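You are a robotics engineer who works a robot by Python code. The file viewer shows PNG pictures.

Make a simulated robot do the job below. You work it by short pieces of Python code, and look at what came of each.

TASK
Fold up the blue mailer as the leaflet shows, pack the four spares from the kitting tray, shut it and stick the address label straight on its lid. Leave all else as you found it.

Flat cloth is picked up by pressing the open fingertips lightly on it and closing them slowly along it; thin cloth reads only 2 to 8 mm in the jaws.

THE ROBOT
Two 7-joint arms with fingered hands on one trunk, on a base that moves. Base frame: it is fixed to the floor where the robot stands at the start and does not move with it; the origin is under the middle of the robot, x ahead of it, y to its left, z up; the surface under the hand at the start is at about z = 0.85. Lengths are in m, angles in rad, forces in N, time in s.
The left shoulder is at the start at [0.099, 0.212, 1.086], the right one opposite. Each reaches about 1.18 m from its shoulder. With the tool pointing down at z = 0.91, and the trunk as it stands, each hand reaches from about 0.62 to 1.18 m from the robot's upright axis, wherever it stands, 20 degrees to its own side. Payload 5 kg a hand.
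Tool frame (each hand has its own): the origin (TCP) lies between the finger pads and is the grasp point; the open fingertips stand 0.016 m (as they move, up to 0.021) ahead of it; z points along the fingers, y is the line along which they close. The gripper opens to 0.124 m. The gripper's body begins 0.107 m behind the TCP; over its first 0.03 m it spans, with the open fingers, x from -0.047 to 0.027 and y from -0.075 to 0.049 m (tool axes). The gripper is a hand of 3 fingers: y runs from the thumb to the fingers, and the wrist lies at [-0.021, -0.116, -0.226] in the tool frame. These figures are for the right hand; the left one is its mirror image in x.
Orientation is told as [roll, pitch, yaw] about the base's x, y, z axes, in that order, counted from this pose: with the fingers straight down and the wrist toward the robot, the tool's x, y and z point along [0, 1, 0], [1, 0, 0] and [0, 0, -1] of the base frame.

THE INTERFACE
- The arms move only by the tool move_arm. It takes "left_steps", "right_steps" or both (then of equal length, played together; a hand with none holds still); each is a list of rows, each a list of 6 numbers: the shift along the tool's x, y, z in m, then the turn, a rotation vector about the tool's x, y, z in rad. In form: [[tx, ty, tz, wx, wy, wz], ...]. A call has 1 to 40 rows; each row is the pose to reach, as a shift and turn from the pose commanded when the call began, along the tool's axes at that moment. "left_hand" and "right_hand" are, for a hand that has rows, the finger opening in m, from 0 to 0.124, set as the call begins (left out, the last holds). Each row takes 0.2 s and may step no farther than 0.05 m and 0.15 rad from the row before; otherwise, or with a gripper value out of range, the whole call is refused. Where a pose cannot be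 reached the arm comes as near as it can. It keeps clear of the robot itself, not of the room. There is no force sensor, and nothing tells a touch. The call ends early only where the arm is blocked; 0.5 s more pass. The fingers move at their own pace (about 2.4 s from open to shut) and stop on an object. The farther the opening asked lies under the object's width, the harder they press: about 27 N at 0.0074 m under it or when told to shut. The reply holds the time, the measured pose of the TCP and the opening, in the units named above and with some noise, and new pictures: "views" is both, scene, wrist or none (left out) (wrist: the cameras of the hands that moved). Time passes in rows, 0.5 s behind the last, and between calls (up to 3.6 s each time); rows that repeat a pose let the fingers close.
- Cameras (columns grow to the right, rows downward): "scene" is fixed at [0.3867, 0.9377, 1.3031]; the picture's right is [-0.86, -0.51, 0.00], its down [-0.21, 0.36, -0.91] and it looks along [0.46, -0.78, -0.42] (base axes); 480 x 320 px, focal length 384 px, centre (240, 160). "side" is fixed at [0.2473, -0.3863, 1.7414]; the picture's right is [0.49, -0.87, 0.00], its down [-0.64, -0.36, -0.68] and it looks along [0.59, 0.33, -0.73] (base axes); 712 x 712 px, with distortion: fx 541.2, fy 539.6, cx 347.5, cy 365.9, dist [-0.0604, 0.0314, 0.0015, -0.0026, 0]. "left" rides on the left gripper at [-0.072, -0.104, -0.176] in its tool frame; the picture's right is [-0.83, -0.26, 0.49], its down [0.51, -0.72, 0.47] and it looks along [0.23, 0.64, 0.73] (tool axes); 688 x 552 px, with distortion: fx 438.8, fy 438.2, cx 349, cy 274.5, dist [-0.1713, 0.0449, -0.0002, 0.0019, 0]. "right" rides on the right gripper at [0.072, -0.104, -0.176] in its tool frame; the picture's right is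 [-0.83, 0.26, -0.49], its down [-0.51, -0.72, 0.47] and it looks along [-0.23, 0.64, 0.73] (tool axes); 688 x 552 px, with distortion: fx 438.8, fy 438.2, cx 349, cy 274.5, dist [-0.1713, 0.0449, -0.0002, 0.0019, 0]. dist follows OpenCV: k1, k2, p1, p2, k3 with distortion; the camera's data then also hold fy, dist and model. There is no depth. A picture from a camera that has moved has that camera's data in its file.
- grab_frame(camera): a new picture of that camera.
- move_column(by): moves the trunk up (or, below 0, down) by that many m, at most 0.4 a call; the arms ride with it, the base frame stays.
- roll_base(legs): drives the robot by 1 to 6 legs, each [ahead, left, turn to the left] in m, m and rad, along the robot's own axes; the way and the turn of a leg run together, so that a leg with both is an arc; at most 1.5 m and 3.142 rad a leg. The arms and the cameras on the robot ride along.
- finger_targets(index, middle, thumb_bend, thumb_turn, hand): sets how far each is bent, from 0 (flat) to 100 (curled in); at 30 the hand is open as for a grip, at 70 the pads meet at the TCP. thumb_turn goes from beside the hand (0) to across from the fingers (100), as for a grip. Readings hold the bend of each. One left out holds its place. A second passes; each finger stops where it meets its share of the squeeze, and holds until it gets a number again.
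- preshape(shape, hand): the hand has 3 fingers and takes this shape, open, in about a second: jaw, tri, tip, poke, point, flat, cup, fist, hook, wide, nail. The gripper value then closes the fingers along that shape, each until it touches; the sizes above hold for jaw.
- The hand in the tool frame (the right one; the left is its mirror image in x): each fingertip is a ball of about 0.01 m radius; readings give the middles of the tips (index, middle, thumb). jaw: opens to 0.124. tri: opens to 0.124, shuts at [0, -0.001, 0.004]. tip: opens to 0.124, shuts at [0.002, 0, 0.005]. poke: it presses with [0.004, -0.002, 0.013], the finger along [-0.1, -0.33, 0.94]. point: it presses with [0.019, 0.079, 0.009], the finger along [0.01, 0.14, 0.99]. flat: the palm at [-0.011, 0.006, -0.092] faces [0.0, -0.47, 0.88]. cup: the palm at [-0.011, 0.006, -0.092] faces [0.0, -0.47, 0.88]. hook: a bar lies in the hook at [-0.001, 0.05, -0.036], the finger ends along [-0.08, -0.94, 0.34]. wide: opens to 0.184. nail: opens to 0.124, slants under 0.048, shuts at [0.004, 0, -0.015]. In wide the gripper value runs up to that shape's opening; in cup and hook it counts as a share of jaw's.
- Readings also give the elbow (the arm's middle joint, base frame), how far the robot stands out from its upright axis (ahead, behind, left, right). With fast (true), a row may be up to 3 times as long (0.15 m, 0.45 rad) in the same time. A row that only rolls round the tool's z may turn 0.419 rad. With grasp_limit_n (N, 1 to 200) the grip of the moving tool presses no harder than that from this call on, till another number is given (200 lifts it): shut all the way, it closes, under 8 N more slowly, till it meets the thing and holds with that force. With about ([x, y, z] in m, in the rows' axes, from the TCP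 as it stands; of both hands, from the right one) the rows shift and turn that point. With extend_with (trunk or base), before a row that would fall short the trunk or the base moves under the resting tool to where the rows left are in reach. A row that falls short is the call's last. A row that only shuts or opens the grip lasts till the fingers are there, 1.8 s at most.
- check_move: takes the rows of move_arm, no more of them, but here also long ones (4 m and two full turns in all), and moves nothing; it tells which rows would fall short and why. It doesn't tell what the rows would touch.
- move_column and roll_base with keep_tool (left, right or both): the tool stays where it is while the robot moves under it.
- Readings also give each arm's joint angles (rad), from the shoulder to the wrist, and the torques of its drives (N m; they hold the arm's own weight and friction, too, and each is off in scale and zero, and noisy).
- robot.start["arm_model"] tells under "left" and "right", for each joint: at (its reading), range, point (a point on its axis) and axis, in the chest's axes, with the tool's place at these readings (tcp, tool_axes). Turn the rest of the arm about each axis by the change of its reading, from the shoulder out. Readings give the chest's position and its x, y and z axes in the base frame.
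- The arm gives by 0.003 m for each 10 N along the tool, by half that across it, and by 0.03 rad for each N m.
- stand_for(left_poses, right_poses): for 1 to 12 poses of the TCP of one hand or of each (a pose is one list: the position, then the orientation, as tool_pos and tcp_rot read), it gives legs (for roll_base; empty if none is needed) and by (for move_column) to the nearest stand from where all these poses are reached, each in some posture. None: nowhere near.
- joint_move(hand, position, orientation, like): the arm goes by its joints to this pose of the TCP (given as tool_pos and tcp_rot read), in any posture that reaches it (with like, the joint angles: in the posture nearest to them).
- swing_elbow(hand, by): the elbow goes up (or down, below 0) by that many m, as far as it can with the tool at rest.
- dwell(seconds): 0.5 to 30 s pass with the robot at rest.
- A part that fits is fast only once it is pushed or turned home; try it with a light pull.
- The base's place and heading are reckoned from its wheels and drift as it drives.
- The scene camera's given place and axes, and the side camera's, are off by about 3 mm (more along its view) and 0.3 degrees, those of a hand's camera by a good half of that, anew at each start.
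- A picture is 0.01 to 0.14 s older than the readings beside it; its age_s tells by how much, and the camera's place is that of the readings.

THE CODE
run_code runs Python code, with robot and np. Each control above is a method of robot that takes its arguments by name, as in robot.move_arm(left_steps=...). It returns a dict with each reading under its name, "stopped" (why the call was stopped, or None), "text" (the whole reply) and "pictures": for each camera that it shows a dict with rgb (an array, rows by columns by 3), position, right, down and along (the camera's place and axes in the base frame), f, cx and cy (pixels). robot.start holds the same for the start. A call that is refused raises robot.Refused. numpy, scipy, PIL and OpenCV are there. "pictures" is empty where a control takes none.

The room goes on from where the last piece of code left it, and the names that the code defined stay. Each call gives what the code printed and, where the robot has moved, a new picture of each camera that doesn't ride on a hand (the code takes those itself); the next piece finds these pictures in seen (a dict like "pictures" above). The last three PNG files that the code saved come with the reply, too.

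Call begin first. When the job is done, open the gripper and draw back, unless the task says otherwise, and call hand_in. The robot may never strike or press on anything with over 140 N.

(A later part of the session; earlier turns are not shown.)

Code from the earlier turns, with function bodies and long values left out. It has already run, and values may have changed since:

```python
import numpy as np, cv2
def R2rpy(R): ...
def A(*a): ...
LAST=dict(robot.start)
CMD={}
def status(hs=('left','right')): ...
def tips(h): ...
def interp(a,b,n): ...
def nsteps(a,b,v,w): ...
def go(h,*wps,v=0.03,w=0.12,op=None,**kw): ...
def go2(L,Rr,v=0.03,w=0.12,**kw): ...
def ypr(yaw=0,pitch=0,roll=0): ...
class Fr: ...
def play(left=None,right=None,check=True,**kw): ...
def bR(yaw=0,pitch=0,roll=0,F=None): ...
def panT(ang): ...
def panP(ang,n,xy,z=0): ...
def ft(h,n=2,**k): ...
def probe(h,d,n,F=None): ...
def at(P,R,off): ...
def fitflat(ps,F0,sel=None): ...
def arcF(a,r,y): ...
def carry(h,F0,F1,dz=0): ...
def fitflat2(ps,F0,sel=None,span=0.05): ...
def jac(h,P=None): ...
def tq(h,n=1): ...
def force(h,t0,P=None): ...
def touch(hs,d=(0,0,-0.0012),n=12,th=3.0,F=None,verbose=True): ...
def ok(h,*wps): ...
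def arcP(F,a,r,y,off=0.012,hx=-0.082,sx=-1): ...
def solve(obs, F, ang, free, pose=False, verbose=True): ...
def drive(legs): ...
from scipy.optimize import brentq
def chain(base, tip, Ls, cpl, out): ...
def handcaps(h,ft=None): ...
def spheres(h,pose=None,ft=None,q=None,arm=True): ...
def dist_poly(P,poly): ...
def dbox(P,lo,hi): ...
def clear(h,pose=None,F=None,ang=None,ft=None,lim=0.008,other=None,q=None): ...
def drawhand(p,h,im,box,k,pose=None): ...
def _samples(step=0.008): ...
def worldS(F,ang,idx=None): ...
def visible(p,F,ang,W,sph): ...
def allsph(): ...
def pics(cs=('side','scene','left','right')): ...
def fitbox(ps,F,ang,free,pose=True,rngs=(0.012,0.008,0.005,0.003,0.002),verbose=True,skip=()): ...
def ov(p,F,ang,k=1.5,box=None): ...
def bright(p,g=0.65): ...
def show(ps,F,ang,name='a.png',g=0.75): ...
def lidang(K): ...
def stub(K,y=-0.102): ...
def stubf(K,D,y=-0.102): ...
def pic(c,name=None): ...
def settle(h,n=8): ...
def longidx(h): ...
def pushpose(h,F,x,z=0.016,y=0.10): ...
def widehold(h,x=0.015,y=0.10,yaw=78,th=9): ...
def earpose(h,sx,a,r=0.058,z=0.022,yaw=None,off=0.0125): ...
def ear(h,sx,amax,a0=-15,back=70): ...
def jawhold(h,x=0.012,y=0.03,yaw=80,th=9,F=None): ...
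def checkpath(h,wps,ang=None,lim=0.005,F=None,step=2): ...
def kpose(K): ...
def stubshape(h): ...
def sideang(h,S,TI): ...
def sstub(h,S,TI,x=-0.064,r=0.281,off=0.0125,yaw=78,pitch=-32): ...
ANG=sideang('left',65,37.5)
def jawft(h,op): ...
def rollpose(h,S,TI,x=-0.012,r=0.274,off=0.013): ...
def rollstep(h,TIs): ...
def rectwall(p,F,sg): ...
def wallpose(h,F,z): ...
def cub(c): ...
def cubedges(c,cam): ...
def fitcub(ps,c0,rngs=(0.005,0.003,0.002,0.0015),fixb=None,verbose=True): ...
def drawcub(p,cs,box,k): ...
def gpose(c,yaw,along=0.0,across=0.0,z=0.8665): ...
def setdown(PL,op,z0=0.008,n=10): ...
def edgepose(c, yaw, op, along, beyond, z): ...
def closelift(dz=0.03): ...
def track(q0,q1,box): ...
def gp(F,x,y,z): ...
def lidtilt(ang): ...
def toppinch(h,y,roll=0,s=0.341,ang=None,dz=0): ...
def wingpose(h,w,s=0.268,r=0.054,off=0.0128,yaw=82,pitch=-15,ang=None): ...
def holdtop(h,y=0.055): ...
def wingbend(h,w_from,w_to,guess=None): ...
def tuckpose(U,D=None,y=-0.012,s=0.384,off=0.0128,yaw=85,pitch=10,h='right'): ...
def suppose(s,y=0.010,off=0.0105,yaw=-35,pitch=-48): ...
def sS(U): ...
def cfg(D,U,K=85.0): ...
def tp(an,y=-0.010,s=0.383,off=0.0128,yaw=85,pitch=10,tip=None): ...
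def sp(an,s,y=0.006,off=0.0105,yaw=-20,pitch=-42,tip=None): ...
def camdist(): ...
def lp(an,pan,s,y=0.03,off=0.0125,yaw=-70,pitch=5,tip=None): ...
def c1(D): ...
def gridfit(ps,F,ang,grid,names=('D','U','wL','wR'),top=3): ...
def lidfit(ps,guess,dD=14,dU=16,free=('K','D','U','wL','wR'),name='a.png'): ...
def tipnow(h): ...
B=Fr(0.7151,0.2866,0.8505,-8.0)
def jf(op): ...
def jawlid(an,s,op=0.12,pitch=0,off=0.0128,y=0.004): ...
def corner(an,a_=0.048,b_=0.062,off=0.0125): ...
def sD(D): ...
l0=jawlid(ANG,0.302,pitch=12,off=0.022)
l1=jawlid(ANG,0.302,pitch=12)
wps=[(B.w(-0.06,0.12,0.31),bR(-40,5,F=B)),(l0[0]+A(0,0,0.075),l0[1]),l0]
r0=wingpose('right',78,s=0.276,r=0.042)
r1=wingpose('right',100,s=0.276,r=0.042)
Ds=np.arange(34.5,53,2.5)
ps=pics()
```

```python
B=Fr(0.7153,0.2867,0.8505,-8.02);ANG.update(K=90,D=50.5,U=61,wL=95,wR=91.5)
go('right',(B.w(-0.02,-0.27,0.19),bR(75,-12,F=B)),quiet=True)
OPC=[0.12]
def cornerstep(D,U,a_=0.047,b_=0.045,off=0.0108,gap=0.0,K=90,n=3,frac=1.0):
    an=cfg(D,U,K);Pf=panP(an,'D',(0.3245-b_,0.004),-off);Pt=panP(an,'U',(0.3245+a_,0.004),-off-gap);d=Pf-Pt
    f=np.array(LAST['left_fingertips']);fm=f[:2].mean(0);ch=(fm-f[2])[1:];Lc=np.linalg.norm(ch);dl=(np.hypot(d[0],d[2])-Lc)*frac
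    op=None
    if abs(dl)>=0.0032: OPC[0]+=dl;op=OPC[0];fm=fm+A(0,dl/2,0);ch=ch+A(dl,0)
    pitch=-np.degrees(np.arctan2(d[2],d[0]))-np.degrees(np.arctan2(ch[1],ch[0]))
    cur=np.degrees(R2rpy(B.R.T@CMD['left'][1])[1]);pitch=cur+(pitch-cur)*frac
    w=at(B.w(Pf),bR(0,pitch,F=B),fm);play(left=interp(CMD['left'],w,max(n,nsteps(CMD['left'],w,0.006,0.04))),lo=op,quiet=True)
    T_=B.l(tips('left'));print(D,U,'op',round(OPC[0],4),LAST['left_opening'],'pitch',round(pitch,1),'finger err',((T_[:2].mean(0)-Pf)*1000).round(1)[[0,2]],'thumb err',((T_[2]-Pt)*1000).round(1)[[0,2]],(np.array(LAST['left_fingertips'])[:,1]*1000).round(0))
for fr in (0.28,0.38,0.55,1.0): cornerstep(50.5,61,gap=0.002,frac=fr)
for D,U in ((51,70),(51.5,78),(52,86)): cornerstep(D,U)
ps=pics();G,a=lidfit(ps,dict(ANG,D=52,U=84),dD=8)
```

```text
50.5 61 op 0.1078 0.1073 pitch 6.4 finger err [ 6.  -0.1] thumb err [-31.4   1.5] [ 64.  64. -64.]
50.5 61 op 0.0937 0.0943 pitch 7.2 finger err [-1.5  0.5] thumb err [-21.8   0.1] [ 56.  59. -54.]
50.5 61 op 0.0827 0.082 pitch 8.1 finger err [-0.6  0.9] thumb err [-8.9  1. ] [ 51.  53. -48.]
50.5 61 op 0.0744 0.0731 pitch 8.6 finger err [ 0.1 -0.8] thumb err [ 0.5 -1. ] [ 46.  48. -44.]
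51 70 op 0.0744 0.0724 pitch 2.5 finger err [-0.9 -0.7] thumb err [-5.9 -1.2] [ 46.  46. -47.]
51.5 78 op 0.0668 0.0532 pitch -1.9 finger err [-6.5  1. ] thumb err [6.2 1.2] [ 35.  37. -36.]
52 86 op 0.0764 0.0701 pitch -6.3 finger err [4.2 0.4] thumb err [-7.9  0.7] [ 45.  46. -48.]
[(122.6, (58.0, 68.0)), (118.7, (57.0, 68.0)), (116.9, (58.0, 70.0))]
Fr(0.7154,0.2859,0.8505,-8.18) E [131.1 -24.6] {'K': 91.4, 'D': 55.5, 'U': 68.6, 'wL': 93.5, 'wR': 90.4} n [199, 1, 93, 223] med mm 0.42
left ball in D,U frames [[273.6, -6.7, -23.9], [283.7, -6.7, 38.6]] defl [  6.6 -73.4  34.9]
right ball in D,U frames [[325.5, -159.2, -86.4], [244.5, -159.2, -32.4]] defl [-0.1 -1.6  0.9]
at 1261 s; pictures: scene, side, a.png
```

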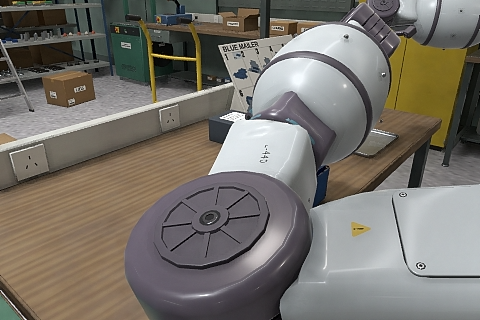

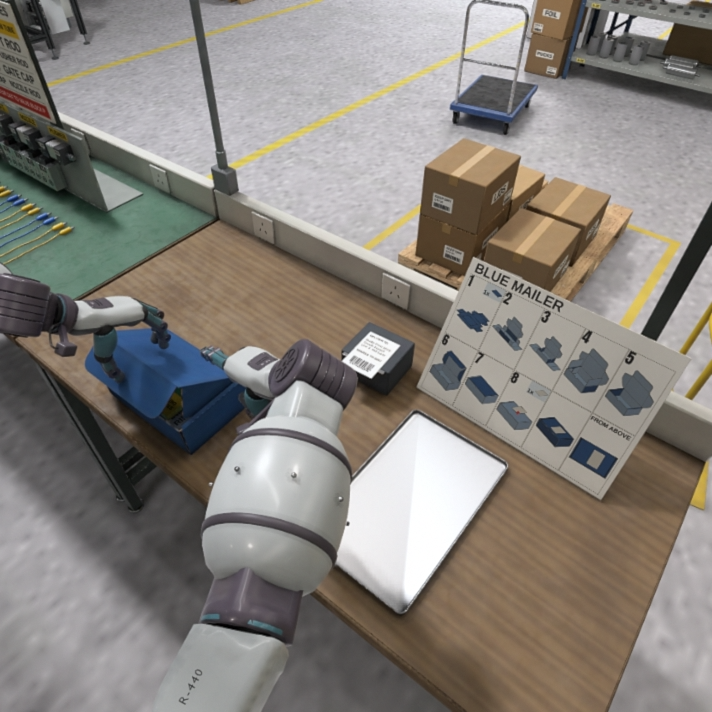

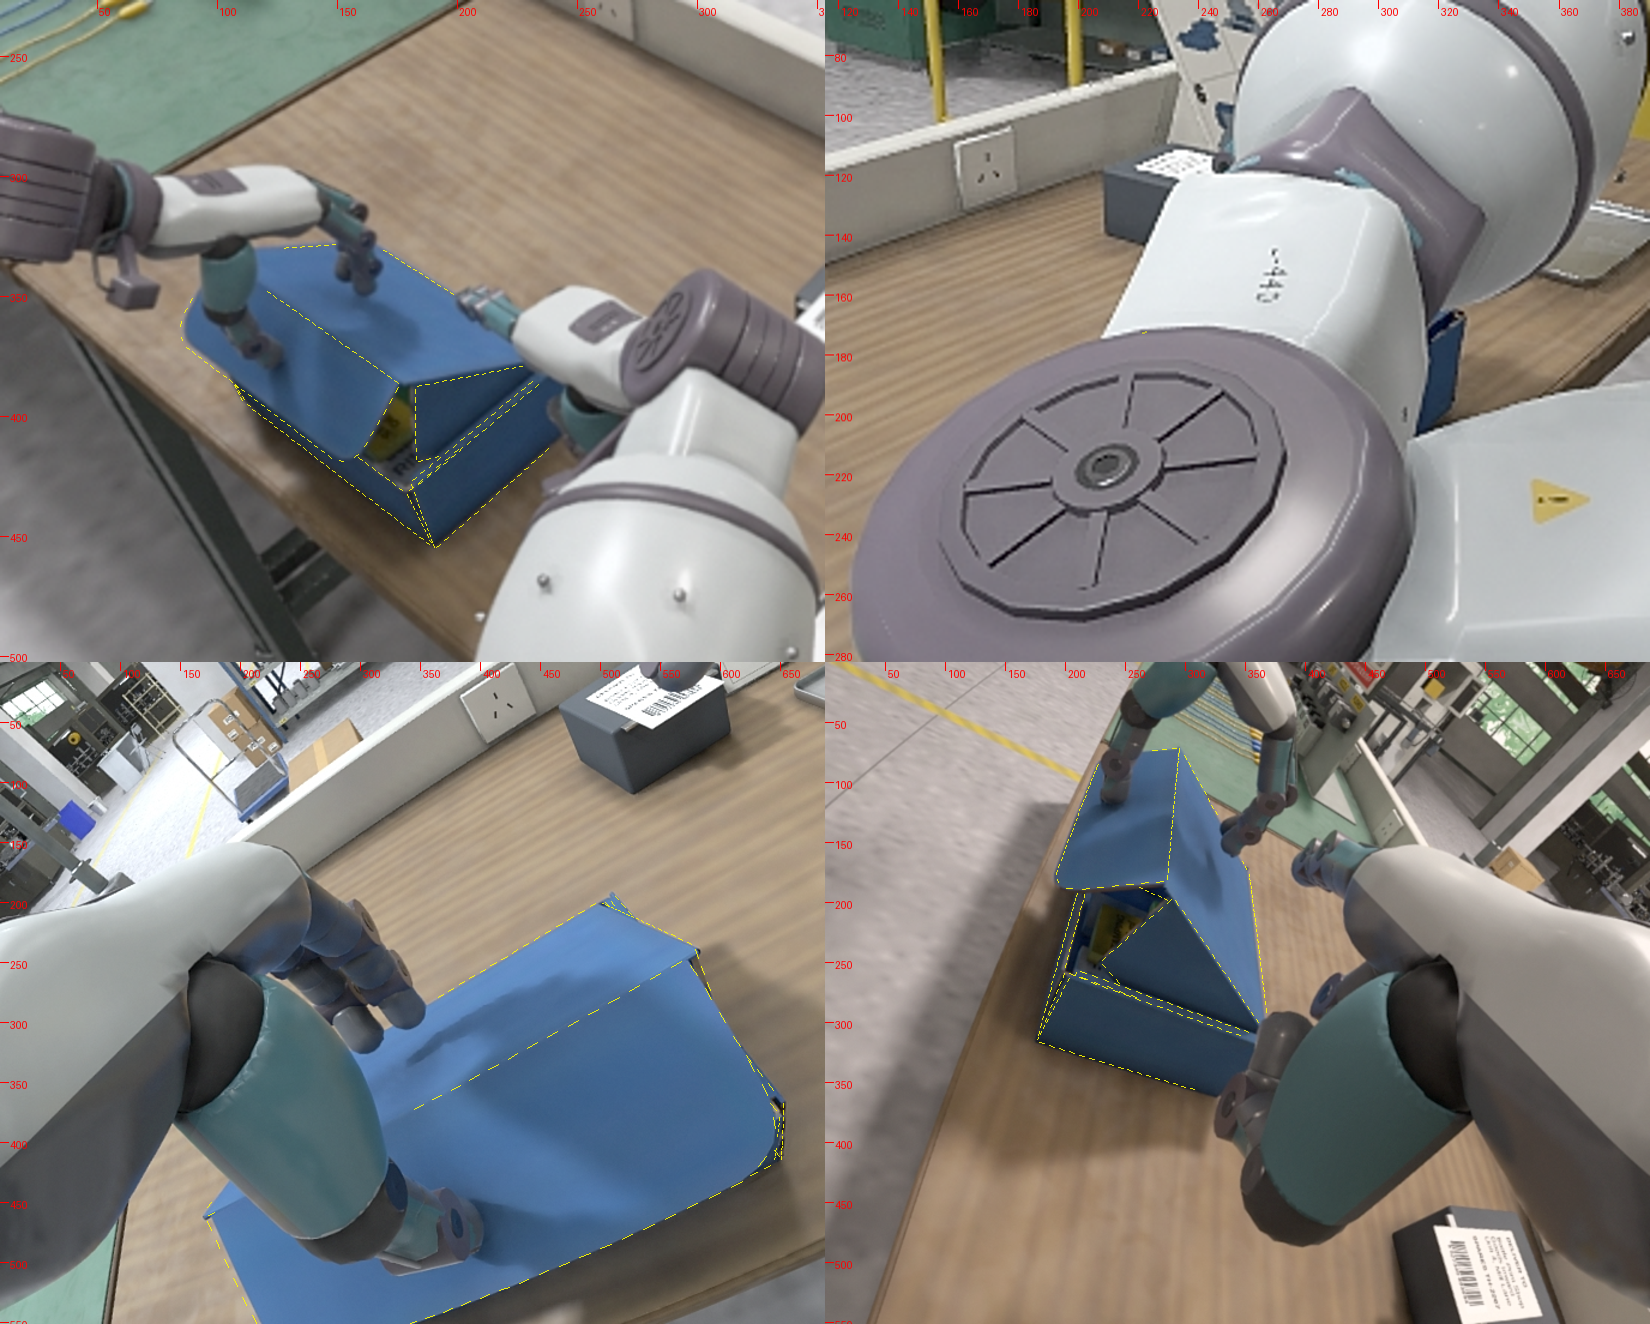

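```python
Rm,t=panT(a)['U'];print('thumb in flap frame',((G.l(tips('left')[2])-t)@Rm*1000).round(1))
def fixedcorner(D,U,a_=0.058,gap=0.0,hover=0.0,K=90,off=0.0108,f=None):
    an=cfg(D,U,K);Pt=panP(an,'U',(0.3245+a_,0.0),-off-gap);f=np.array(LAST['left_fingertips']) if f is None else f;Rm,t=panT(an)['D']
    def e(pt):
        R_=B.R.T@bR(0,pt,F=B);return ((Pt+R_@(f[:2].mean(0)-f[2])-t)@Rm)[2]+off+hover
    pt=brentq(e,-45,35);return at(B.w(Pt),bR(0,pt,F=B),f[2]),pt
def report(G,a):
    for n,i,nm in (('U',2,'thumb'),('D',0,'index'),('D',1,'middle')):
        Rm,t=panT(a)[n];print(nm,((G.l(tips('left')[i])-t)@Rm*1000).round(1),end=' ')
    print('tuck tip outer',(panP(a,'U',(0.399,0),-0.002)*1000).round(1)[[0,2]],'wall',(panP(a,'F',(-0.1625,0.05),0)*1000).round(1)[[0,2]])
for D,U,gp_ in ((53,62,0.004),(53,62,0),(52,75,0),(51,90,0),(52,105,0),(66,105,0)):
    w,pt=fixedcorner(D,U,gap=gp_);an=cfg(D,U,90);Rm,t=panT(an)['D'];print(D,U,round(pt,1),((B.l(w[0]+w[1]@np.array(LAST['left_fingertips'][0]))-t)@Rm*1000).round(0),ok('left',w)[:40],clear('left',w,B,an,lim=0.006))
```

```text
thumb in flap frame [364.4   3.5  -9. ]
53 62 0.0 [289. -11. -10.] OK D:i3 -2,m3 -1 | U:t3 2
53 62 -1.4 [287. -11. -10.] OK D:i3 -2,m3 -1 | U:t3 -2
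52 75 -6.0 [281. -10. -10.] OK D:i3 -2,m3 -1 | U:t3 -2
51 90 -9.1 [271. -10. -10.] OK D:i3 -2,m3 -1 | U:t3 -2
52 105 -10.9 [257. -11. -10.] OK D:i3 -2,m3 -1 | U:t3 -2
66 105 -24.9 [257. -10. -10.] OK F:t3 4 | D:i3 -2,m3 -1 | U:t3 -2
at 1261 s; pictures: scene, side
```

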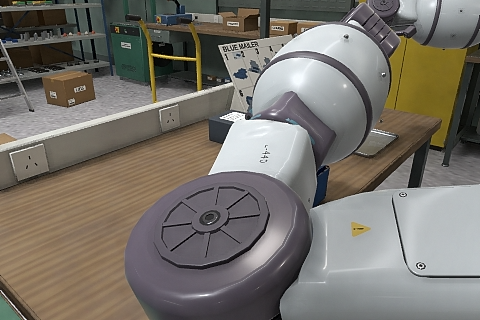

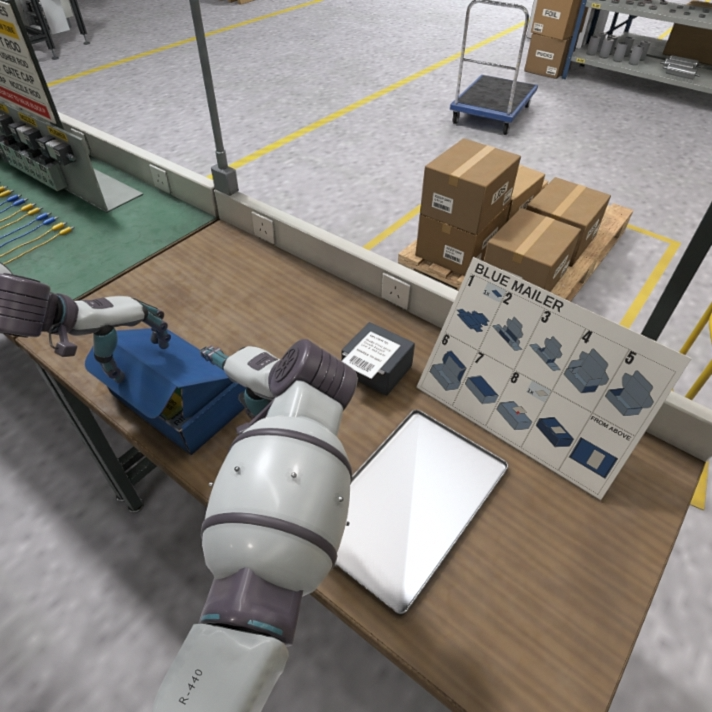

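```python
f0=np.array(LAST['left_fingertips'])
w,_=fixedcorner(55,61,a_=0.048,gap=0.006,f=f0);w2,_=fixedcorner(54,61,gap=0.005,f=f0)
go('left',w,w2,v=0.005,w=0.04,quiet=True)
ps=pics();G,a=lidfit(ps,dict(ANG,D=54,U=62),dD=6,dU=8,name='b.png');report(G,a)
D0=a['K']+a['D']-90
seq=[fixedcorner(np.interp(U,[62,90],[D0,D0-3]),U,hover=0.002,f=f0)[0] for U in np.arange(60,91,3.)]
play(left=interp(CMD['left'],seq[0],2)+seq[1:],quiet=True)
print(LAST['left_fingertips'])
ps=pics();G,a=lidfit(ps,dict(ANG,D=54,U=82),dD=10);report(G,a)
```

```text
[(125.3, (53.0, 62.0)), (124.2, (53.0, 60.0)), (123.0, (53.0, 64.0))]
Fr(0.7154,0.2858,0.8505,-8.20) E [131.1 -24.8] {'K': 91.6, 'D': 50.4, 'U': 62.7, 'wL': 102.4, 'wR': 90.4} n [184, 0, 108, 234] med mm 0.35
left ball in D,U frames [[285.8, -9.0, -9.2], [298.6, -9.0, 30.1]] defl [  7.2 -70.6  35.2]
right ball in D,U frames [[331.9, -159.2, -72.4], [263.6, -159.2, -39.8]] defl [-0.1 -1.6  0.9]
thumb [385.3   0.3 -12.4] index [285.8  -9.   -9.2] middle [286.4  15.2  -9.8] tuck tip outer [-116.   153.2] wall [-86.8  82.4]
[[-0.0091, 0.048, 0.0055], [0.0151, 0.0479, 0.0046], [0.0, -0.0504, 0.004]]
[(147.9, (49.0, 86.0)), (146.3, (49.0, 84.0)), (146.3, (50.0, 88.0))]
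Fr(0.7157,0.2857,0.8505,-8.13) E [131.3 -24.8] {'K': 91.5, 'D': 47.4, 'U': 88.0, 'wL': 94.9, 'wR': 91.1} n [214, 6, 155, 240] med mm 0.34
left ball in D,U frames [[271.4, -8.3, -14.4], [308.2, -8.3, 52.5]] defl [  7.2 -70.6  35.2]
right ball in D,U frames [[336.0, -159.0, -62.7], [262.2, -159.0, -13.7]] defl [-0.1 -1.6  0.9]
thumb [384.7   0.9  -9.5] index [271.4  -8.3 -14.4] middle [272.1  15.9 -14.9] tuck tip outer [-94.2 136. ] wall [-86.8  82.4]
at 1266 s; pictures: scene, side, b.png, a.png
```

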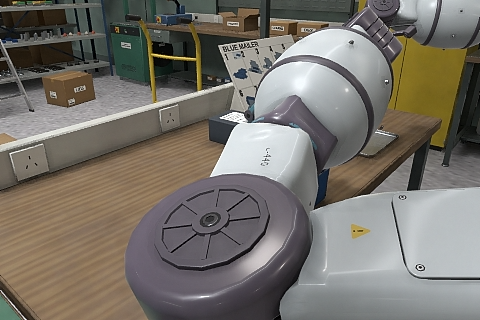

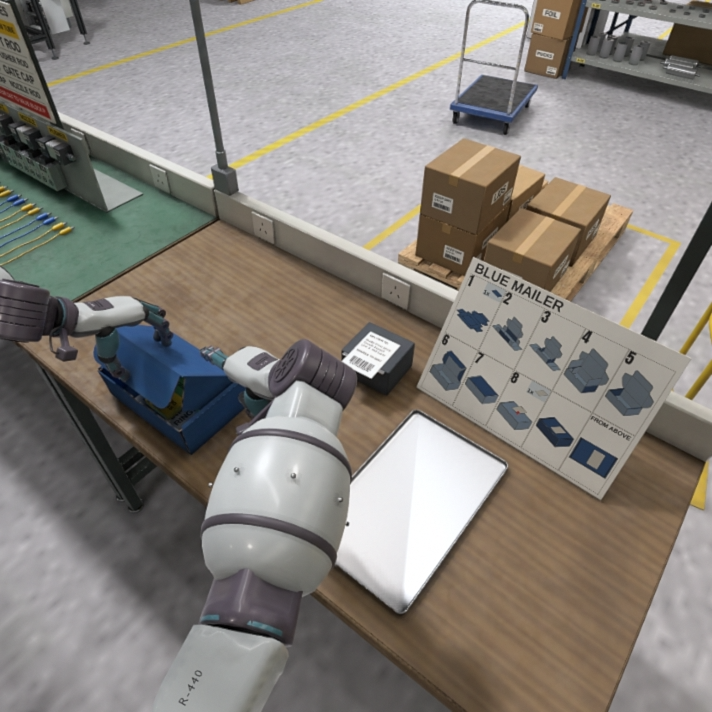

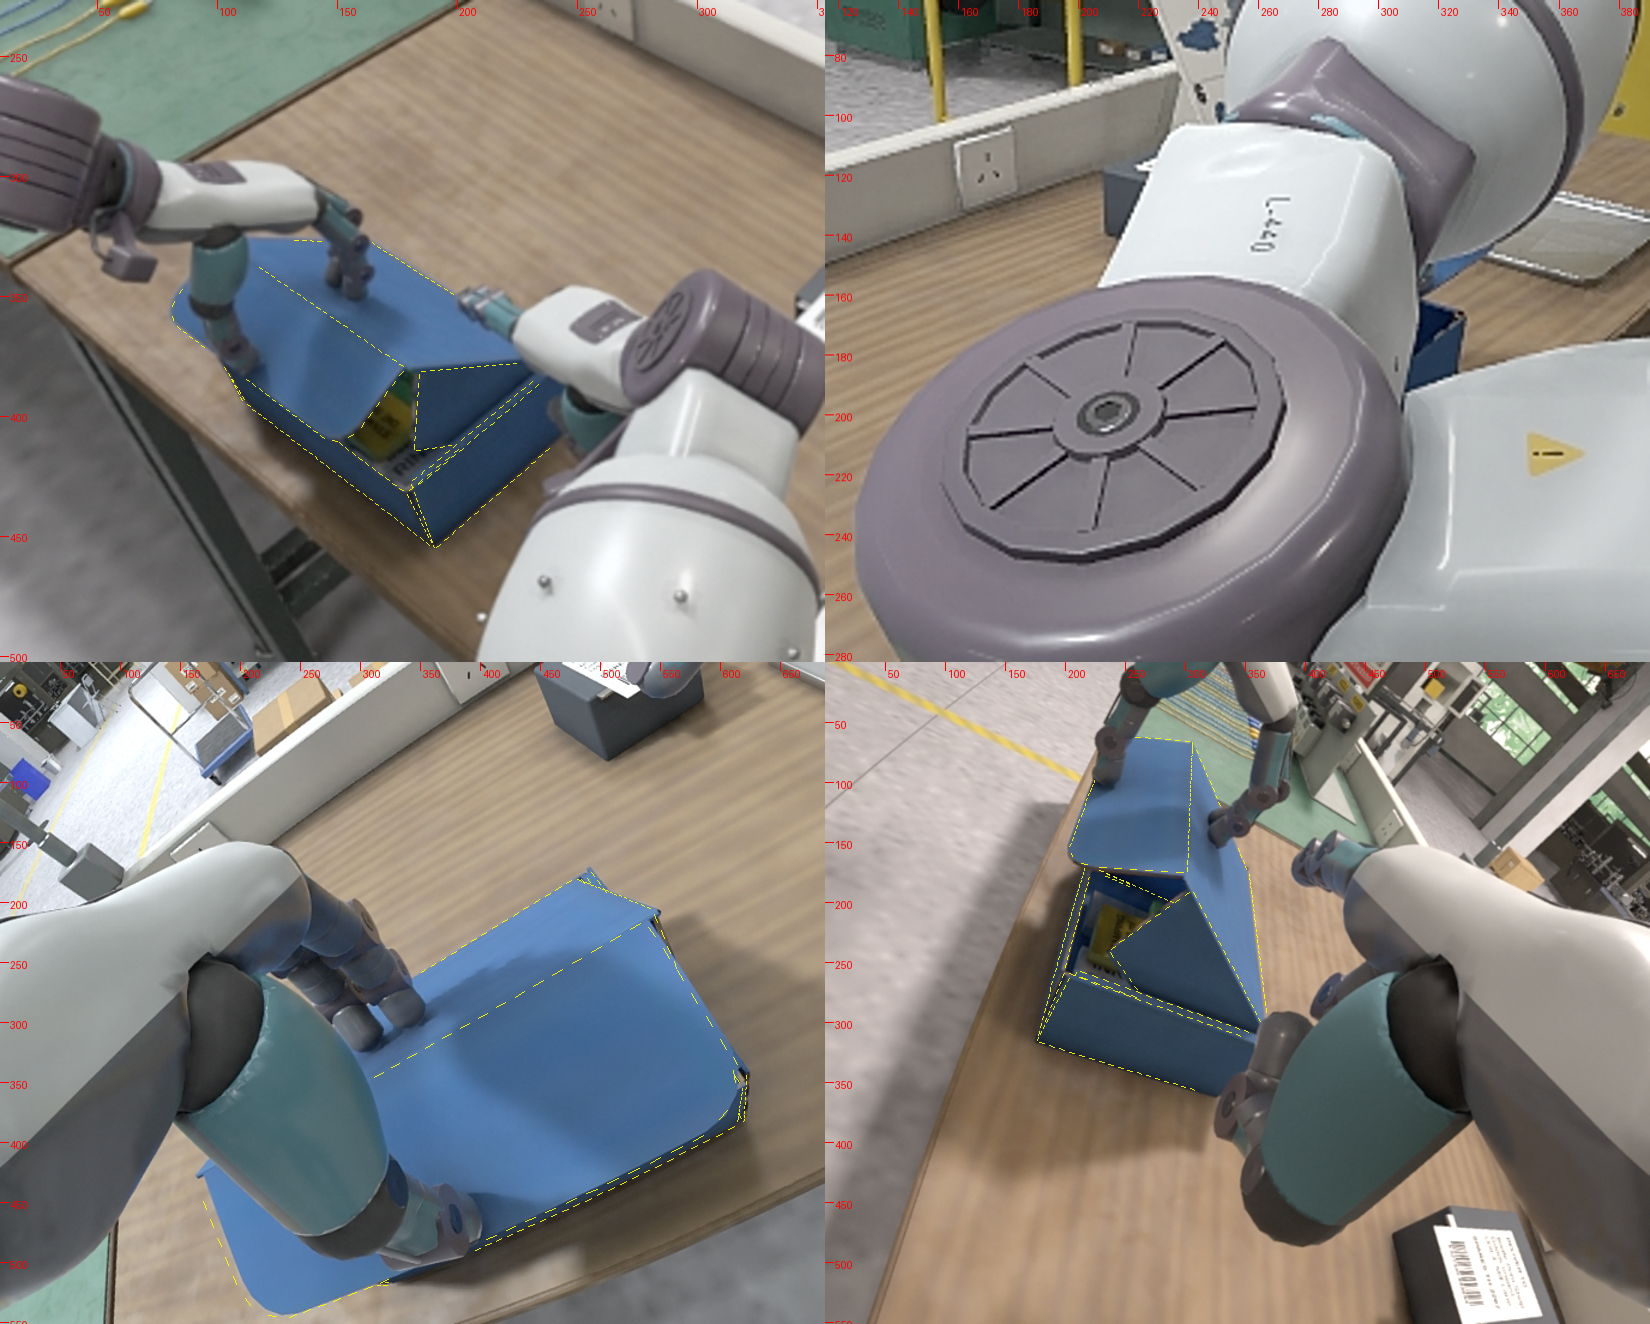

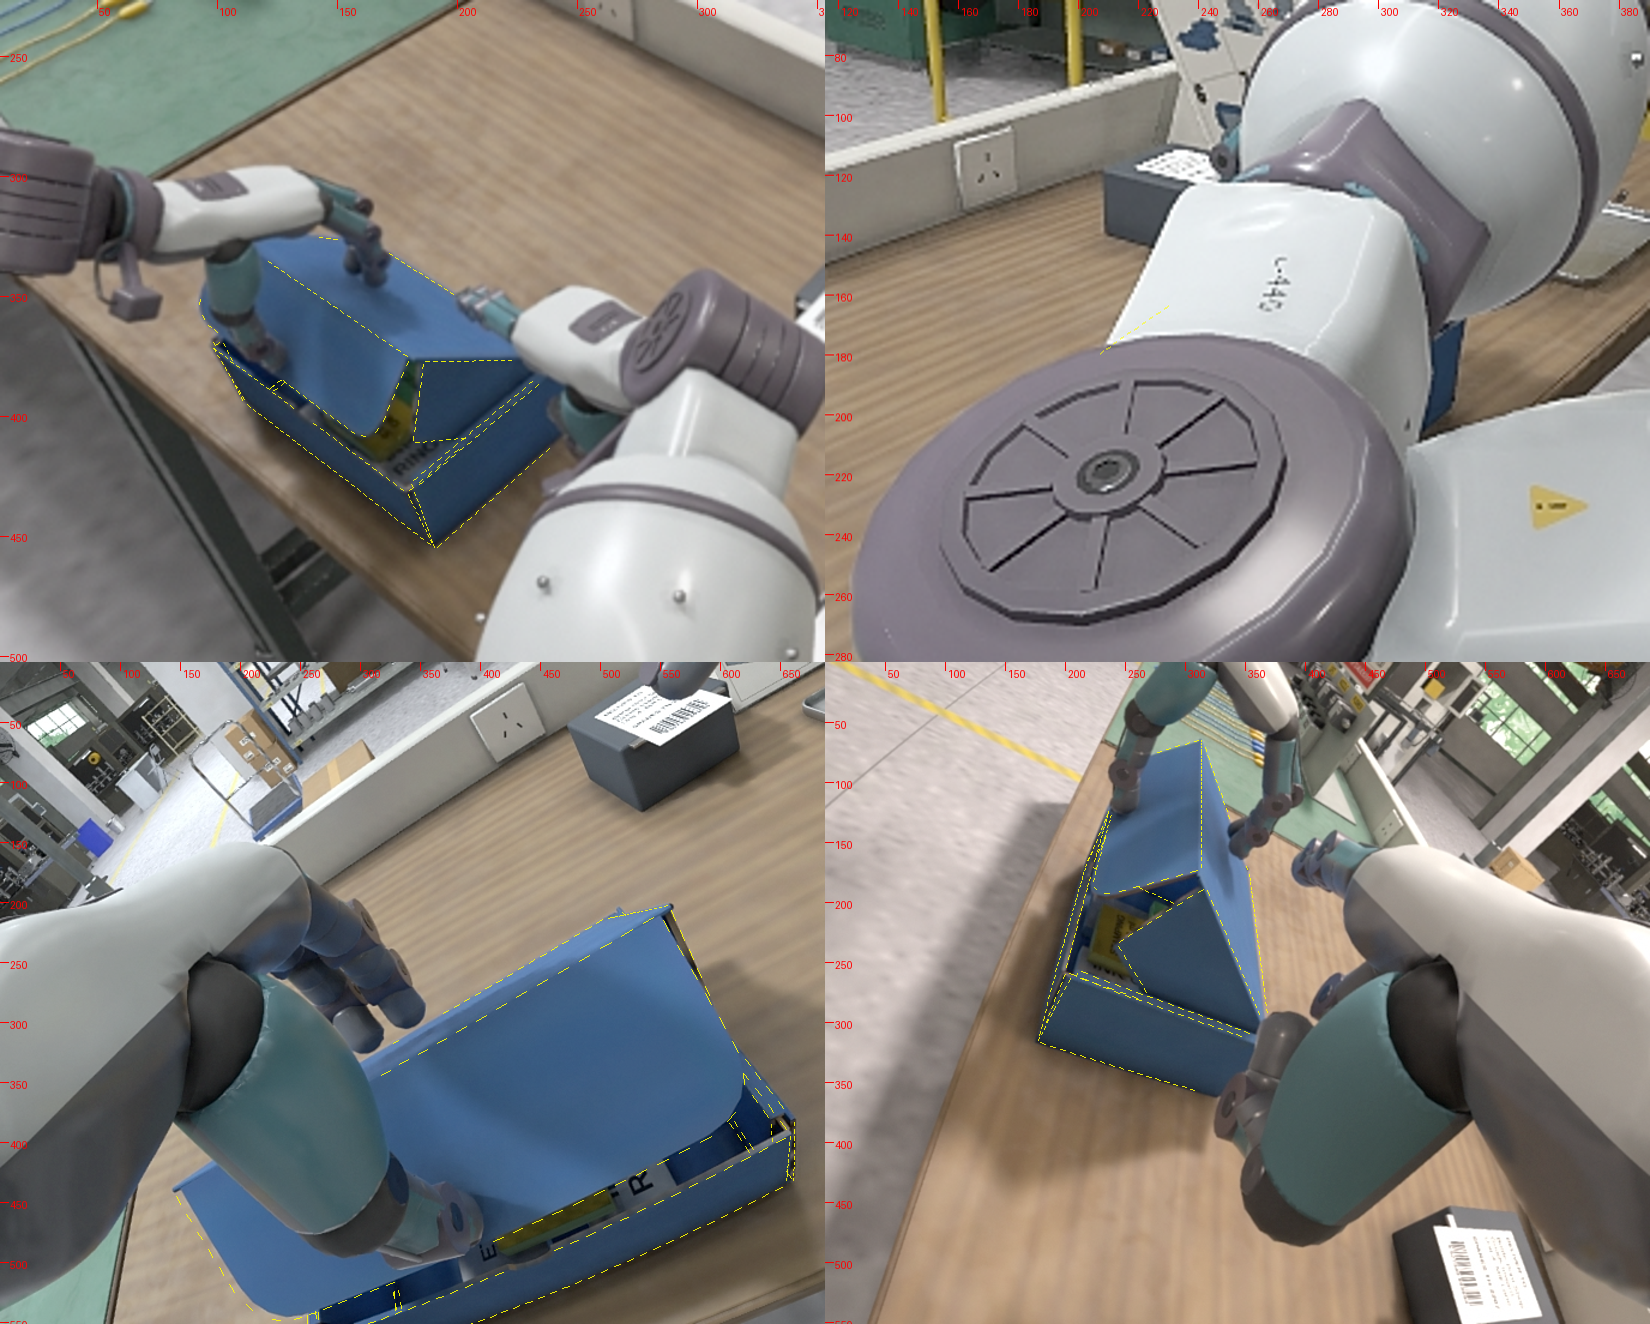

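```python
import inspect
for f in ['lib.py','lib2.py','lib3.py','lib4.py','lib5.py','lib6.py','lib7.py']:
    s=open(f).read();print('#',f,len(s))
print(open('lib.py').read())
ps=pics();G,a=lidfit(ps,dict(ANG,D=49,U=88));report(G,a);print(a);status()
```

```text
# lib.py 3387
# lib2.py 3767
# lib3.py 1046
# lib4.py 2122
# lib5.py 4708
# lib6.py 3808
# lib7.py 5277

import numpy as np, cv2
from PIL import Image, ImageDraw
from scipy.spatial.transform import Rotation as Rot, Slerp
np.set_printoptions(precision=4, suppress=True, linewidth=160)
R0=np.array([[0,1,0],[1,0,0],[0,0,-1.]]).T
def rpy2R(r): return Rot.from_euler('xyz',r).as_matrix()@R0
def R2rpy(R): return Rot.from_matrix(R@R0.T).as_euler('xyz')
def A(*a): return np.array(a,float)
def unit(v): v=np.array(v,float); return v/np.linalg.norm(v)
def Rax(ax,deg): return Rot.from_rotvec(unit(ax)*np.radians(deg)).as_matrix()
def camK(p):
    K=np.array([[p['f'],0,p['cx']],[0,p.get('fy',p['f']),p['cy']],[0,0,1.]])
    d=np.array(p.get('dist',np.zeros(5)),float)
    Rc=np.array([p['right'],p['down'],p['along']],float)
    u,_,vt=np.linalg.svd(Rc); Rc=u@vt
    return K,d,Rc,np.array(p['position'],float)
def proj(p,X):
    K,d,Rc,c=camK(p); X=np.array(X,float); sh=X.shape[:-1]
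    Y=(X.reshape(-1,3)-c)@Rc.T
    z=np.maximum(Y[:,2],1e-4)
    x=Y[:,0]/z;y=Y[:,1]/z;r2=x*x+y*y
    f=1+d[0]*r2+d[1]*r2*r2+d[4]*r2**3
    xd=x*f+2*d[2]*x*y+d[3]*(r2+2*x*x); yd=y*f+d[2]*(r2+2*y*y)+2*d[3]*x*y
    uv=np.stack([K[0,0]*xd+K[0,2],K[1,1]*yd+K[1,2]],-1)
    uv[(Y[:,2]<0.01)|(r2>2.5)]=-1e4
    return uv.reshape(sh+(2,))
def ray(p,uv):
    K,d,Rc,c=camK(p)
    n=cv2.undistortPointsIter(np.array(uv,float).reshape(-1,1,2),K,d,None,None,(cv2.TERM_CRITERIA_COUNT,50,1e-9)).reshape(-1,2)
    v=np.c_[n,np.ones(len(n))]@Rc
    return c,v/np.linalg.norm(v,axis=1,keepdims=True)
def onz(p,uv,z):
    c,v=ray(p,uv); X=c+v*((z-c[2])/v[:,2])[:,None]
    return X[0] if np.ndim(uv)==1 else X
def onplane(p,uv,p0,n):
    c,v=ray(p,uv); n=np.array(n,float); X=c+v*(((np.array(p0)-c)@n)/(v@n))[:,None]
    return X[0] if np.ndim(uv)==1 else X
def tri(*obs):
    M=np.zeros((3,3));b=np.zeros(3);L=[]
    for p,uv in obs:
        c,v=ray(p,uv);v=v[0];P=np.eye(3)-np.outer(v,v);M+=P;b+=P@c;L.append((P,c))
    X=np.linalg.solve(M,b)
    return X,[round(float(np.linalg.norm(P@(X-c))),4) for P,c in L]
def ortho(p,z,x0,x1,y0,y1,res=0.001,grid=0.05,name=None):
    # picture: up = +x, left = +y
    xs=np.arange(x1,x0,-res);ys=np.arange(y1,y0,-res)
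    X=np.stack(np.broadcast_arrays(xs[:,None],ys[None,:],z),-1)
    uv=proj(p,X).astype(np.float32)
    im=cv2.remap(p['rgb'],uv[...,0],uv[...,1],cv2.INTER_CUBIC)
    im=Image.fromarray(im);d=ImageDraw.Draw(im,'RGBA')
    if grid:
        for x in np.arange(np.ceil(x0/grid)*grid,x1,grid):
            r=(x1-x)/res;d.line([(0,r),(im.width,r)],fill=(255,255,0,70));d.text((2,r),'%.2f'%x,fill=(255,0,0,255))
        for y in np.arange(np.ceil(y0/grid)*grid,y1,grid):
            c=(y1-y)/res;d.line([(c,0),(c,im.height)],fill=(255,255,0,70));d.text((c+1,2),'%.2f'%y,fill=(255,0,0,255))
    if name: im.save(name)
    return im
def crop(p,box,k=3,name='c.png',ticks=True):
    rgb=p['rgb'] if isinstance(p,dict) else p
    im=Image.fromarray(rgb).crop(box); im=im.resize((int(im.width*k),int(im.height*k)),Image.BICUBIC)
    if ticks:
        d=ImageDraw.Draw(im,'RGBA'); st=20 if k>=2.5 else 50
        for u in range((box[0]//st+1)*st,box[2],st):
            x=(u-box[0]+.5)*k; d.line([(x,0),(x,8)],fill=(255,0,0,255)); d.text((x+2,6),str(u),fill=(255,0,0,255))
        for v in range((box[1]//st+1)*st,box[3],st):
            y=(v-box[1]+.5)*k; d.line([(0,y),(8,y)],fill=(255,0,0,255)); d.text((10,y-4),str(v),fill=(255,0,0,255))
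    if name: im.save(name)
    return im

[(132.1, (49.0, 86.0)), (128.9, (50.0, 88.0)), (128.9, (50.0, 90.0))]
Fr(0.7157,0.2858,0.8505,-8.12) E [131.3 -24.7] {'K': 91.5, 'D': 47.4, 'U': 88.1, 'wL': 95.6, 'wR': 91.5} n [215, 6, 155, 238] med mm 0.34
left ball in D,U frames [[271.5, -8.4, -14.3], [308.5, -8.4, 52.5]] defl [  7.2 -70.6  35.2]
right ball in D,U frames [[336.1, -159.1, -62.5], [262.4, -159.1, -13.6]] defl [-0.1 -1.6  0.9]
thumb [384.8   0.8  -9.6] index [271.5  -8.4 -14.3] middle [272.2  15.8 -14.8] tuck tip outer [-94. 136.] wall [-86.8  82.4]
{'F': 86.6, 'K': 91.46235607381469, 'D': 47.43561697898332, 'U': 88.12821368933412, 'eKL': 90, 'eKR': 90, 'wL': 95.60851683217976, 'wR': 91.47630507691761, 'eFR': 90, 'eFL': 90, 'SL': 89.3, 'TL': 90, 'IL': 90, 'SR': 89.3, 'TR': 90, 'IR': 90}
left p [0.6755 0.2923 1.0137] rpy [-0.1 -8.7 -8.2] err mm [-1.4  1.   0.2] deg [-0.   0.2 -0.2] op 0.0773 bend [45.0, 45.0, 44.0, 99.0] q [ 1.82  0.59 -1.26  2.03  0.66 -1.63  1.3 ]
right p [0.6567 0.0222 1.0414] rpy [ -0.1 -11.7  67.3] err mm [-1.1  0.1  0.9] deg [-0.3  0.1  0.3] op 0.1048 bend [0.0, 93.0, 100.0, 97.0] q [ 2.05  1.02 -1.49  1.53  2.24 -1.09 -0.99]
at 1266 s; pictures: a.png
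```

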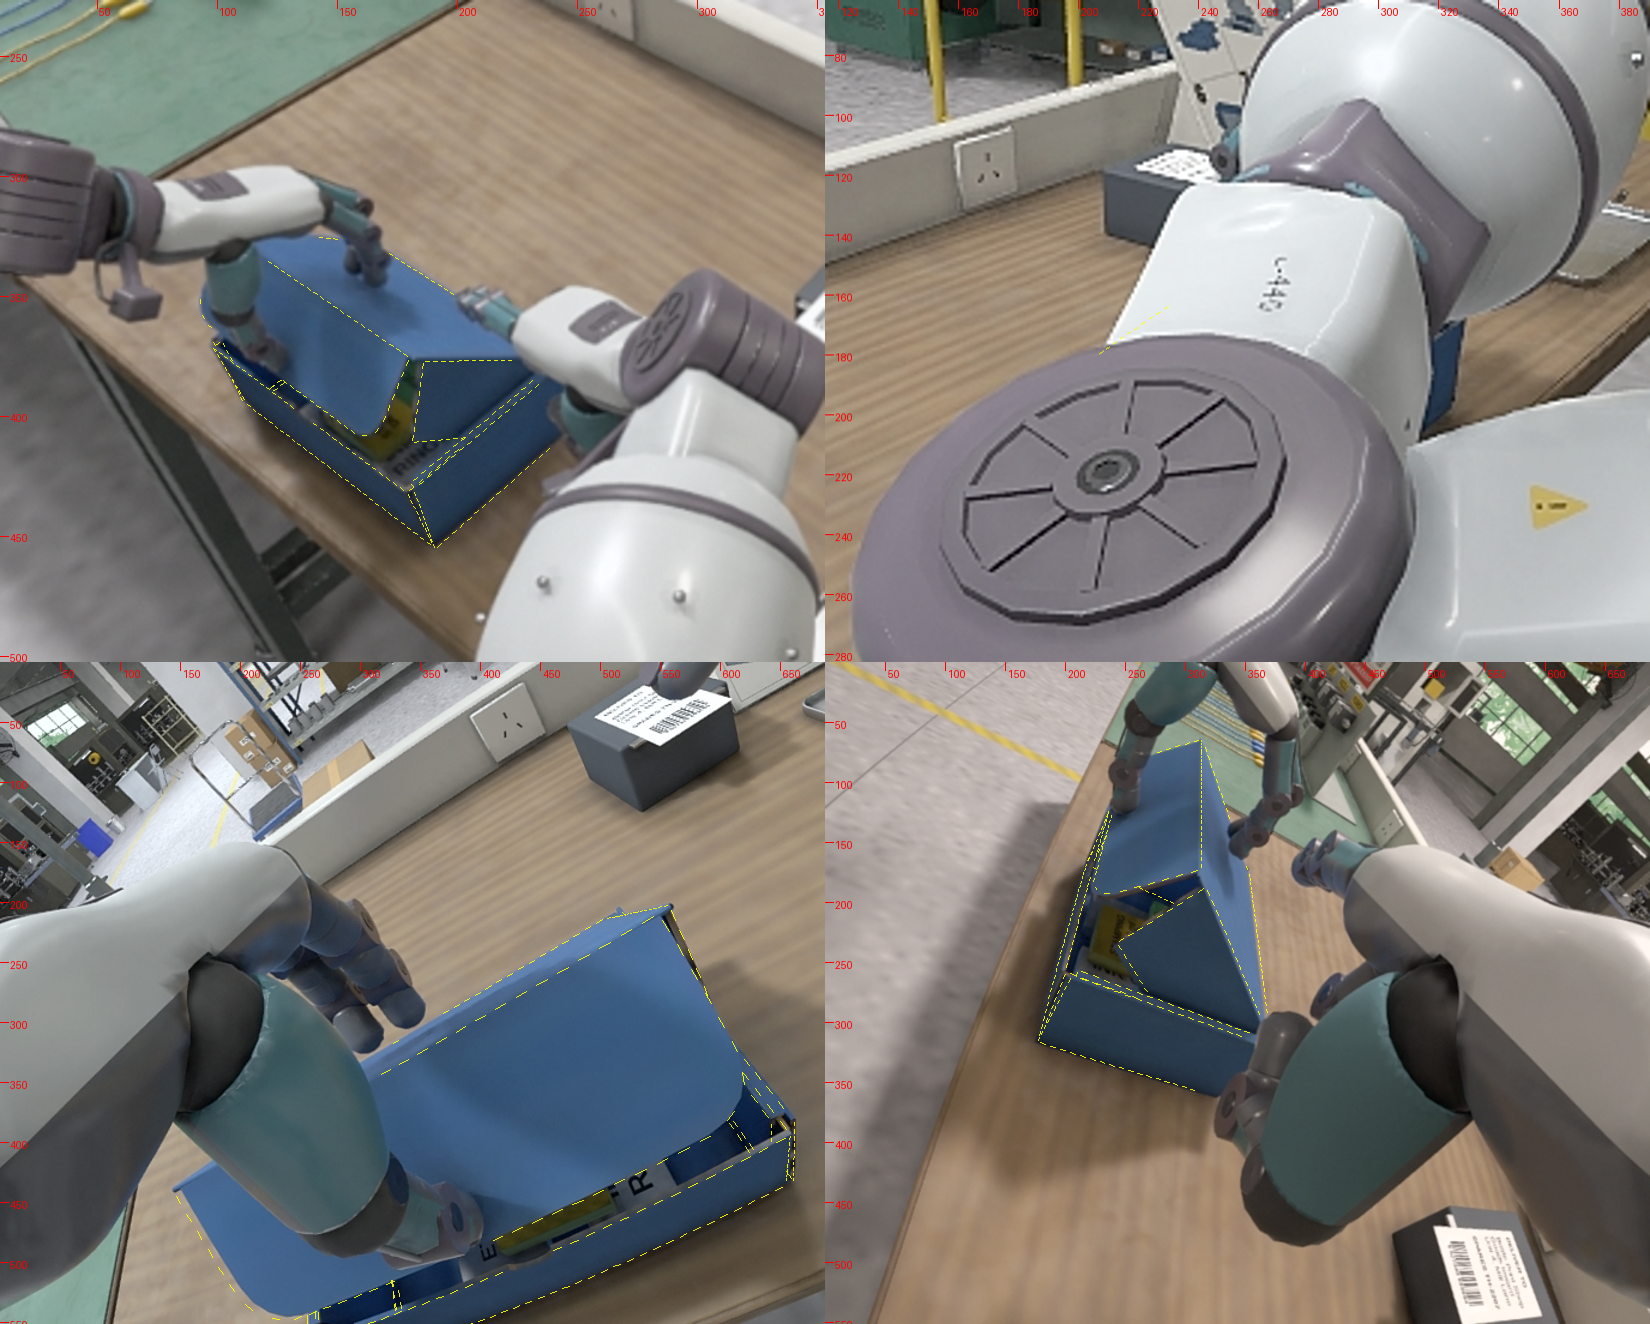

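```python
for D,U in [(50,90),(50,98),(52,104),(55,105),(58,105),(61,104),(64,103),(66,102),(68,100),(72,98),(80,95),(90,92)]:
    an=cfg(D,U,90)
    P,pt=fixedcorner(D,U,hover=0.002,f=f0)
    print(D,U,'tip',(panP(an,'U',(0.399,0),-0.002)*1000).round(1)[[0,2]],'crease',(panP(an,'U',(0.3245,0),-0.002)*1000).round(1)[[0,2]],'thumb',(panP(an,'U',(0.3245+0.058,0),-0.0108)*1000).round(1)[[0,2]],'pitch %.1f'%pt,'TCP',(B.l(P[0])*1000).round(0))
print((B.l(CMD['left'][0])*1000).round(1))
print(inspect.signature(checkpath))
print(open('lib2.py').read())
```

```text
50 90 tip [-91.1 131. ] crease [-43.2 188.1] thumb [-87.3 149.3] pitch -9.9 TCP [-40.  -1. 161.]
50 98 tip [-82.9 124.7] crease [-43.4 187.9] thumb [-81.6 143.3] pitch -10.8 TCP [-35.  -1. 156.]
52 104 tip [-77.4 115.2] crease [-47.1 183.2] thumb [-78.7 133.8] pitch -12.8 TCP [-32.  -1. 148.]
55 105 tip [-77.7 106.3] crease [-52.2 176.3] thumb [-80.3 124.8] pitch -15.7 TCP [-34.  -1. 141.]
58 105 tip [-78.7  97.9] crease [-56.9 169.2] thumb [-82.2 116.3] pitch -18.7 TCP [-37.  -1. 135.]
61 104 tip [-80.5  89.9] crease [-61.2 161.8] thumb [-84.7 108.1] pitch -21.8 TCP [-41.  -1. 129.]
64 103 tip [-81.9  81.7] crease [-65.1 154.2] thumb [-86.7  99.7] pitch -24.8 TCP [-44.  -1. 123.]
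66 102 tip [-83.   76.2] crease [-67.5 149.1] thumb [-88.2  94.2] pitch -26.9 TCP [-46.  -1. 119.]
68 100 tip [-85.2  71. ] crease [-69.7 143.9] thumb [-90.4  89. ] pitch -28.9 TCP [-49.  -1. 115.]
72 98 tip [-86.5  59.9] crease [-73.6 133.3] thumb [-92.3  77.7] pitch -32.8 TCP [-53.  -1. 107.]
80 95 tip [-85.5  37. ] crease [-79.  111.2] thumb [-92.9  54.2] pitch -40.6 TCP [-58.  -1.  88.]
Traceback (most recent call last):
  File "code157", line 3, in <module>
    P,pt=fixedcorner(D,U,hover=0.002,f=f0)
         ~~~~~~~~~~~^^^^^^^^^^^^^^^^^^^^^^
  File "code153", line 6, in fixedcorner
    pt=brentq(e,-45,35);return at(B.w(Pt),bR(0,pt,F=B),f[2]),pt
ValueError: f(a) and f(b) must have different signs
at 1266 s; pictures: none, as the robot has not moved
```

```python
print((B.l(CMD['left'][0])*1000).round(1), ypr(CMD['left'][1]) if 'ypr' in globals() else '')
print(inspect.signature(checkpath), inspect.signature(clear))
wps=[fixedcorner(D,U,hover=0.002,f=f0)[0] for D,U in [(50,94),(50.5,98),(51,102),(52,106)]]
for (D,U),w in zip([(50,94),(50.5,98),(51,102),(52,106)],wps):
    print(D,U,clear('left',w,B,cfg(D,U,90),ft=f0,lim=0.012))
go('left',*wps,v=0.012,w=0.05)
ps=pics();G,a=lidfit(ps,dict(ANG,D=51,U=103));report(G,a);status();print(camdist())
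```

```text
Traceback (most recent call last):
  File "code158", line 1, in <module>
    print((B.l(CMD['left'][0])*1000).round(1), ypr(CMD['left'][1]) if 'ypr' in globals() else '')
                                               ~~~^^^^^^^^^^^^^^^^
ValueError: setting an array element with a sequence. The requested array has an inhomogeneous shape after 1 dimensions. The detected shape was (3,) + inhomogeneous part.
at 1266 s; pictures: none, as the robot has not moved
```

```python
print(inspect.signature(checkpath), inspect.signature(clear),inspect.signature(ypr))
L=[(50,94),(50.5,98),(51,102),(52,106)]
wps=[fixedcorner(D,U,hover=0.002,f=f0)[0] for D,U in L]
for (D,U),w in zip(L,wps):
    print(D,U,clear('left',w,B,cfg(D,U,90),ft=f0,lim=0.012))
go('left',*wps,v=0.012,w=0.05)
ps=pics();G,a=lidfit(ps,dict(ANG,D=51,U=103));report(G,a);status();print(camdist())
```

```text
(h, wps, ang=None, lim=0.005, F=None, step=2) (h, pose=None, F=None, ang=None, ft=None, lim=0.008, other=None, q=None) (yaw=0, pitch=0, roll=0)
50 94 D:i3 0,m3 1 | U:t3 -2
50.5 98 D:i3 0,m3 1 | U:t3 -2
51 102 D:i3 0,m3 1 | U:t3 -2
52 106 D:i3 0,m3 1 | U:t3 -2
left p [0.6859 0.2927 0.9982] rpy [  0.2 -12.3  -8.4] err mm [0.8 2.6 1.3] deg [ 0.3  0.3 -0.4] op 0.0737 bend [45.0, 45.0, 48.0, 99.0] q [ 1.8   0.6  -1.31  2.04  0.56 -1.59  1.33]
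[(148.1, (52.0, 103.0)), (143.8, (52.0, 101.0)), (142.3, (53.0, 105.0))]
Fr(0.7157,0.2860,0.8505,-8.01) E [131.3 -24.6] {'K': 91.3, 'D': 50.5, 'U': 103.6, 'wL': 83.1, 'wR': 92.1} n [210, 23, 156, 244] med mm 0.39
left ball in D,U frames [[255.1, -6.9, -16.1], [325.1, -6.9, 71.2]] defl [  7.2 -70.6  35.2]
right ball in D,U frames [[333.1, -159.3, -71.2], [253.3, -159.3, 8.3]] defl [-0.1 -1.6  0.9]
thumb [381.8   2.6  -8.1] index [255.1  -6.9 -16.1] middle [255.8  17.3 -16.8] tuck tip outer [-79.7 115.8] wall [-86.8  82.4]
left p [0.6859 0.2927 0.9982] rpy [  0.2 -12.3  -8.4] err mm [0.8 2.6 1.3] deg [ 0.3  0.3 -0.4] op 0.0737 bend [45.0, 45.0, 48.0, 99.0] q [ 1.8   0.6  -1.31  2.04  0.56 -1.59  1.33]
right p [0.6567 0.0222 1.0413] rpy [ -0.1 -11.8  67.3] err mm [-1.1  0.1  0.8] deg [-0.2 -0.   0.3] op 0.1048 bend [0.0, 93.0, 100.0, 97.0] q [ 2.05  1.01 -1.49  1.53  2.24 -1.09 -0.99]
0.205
at 1268 s; pictures: scene, side, a.png
```

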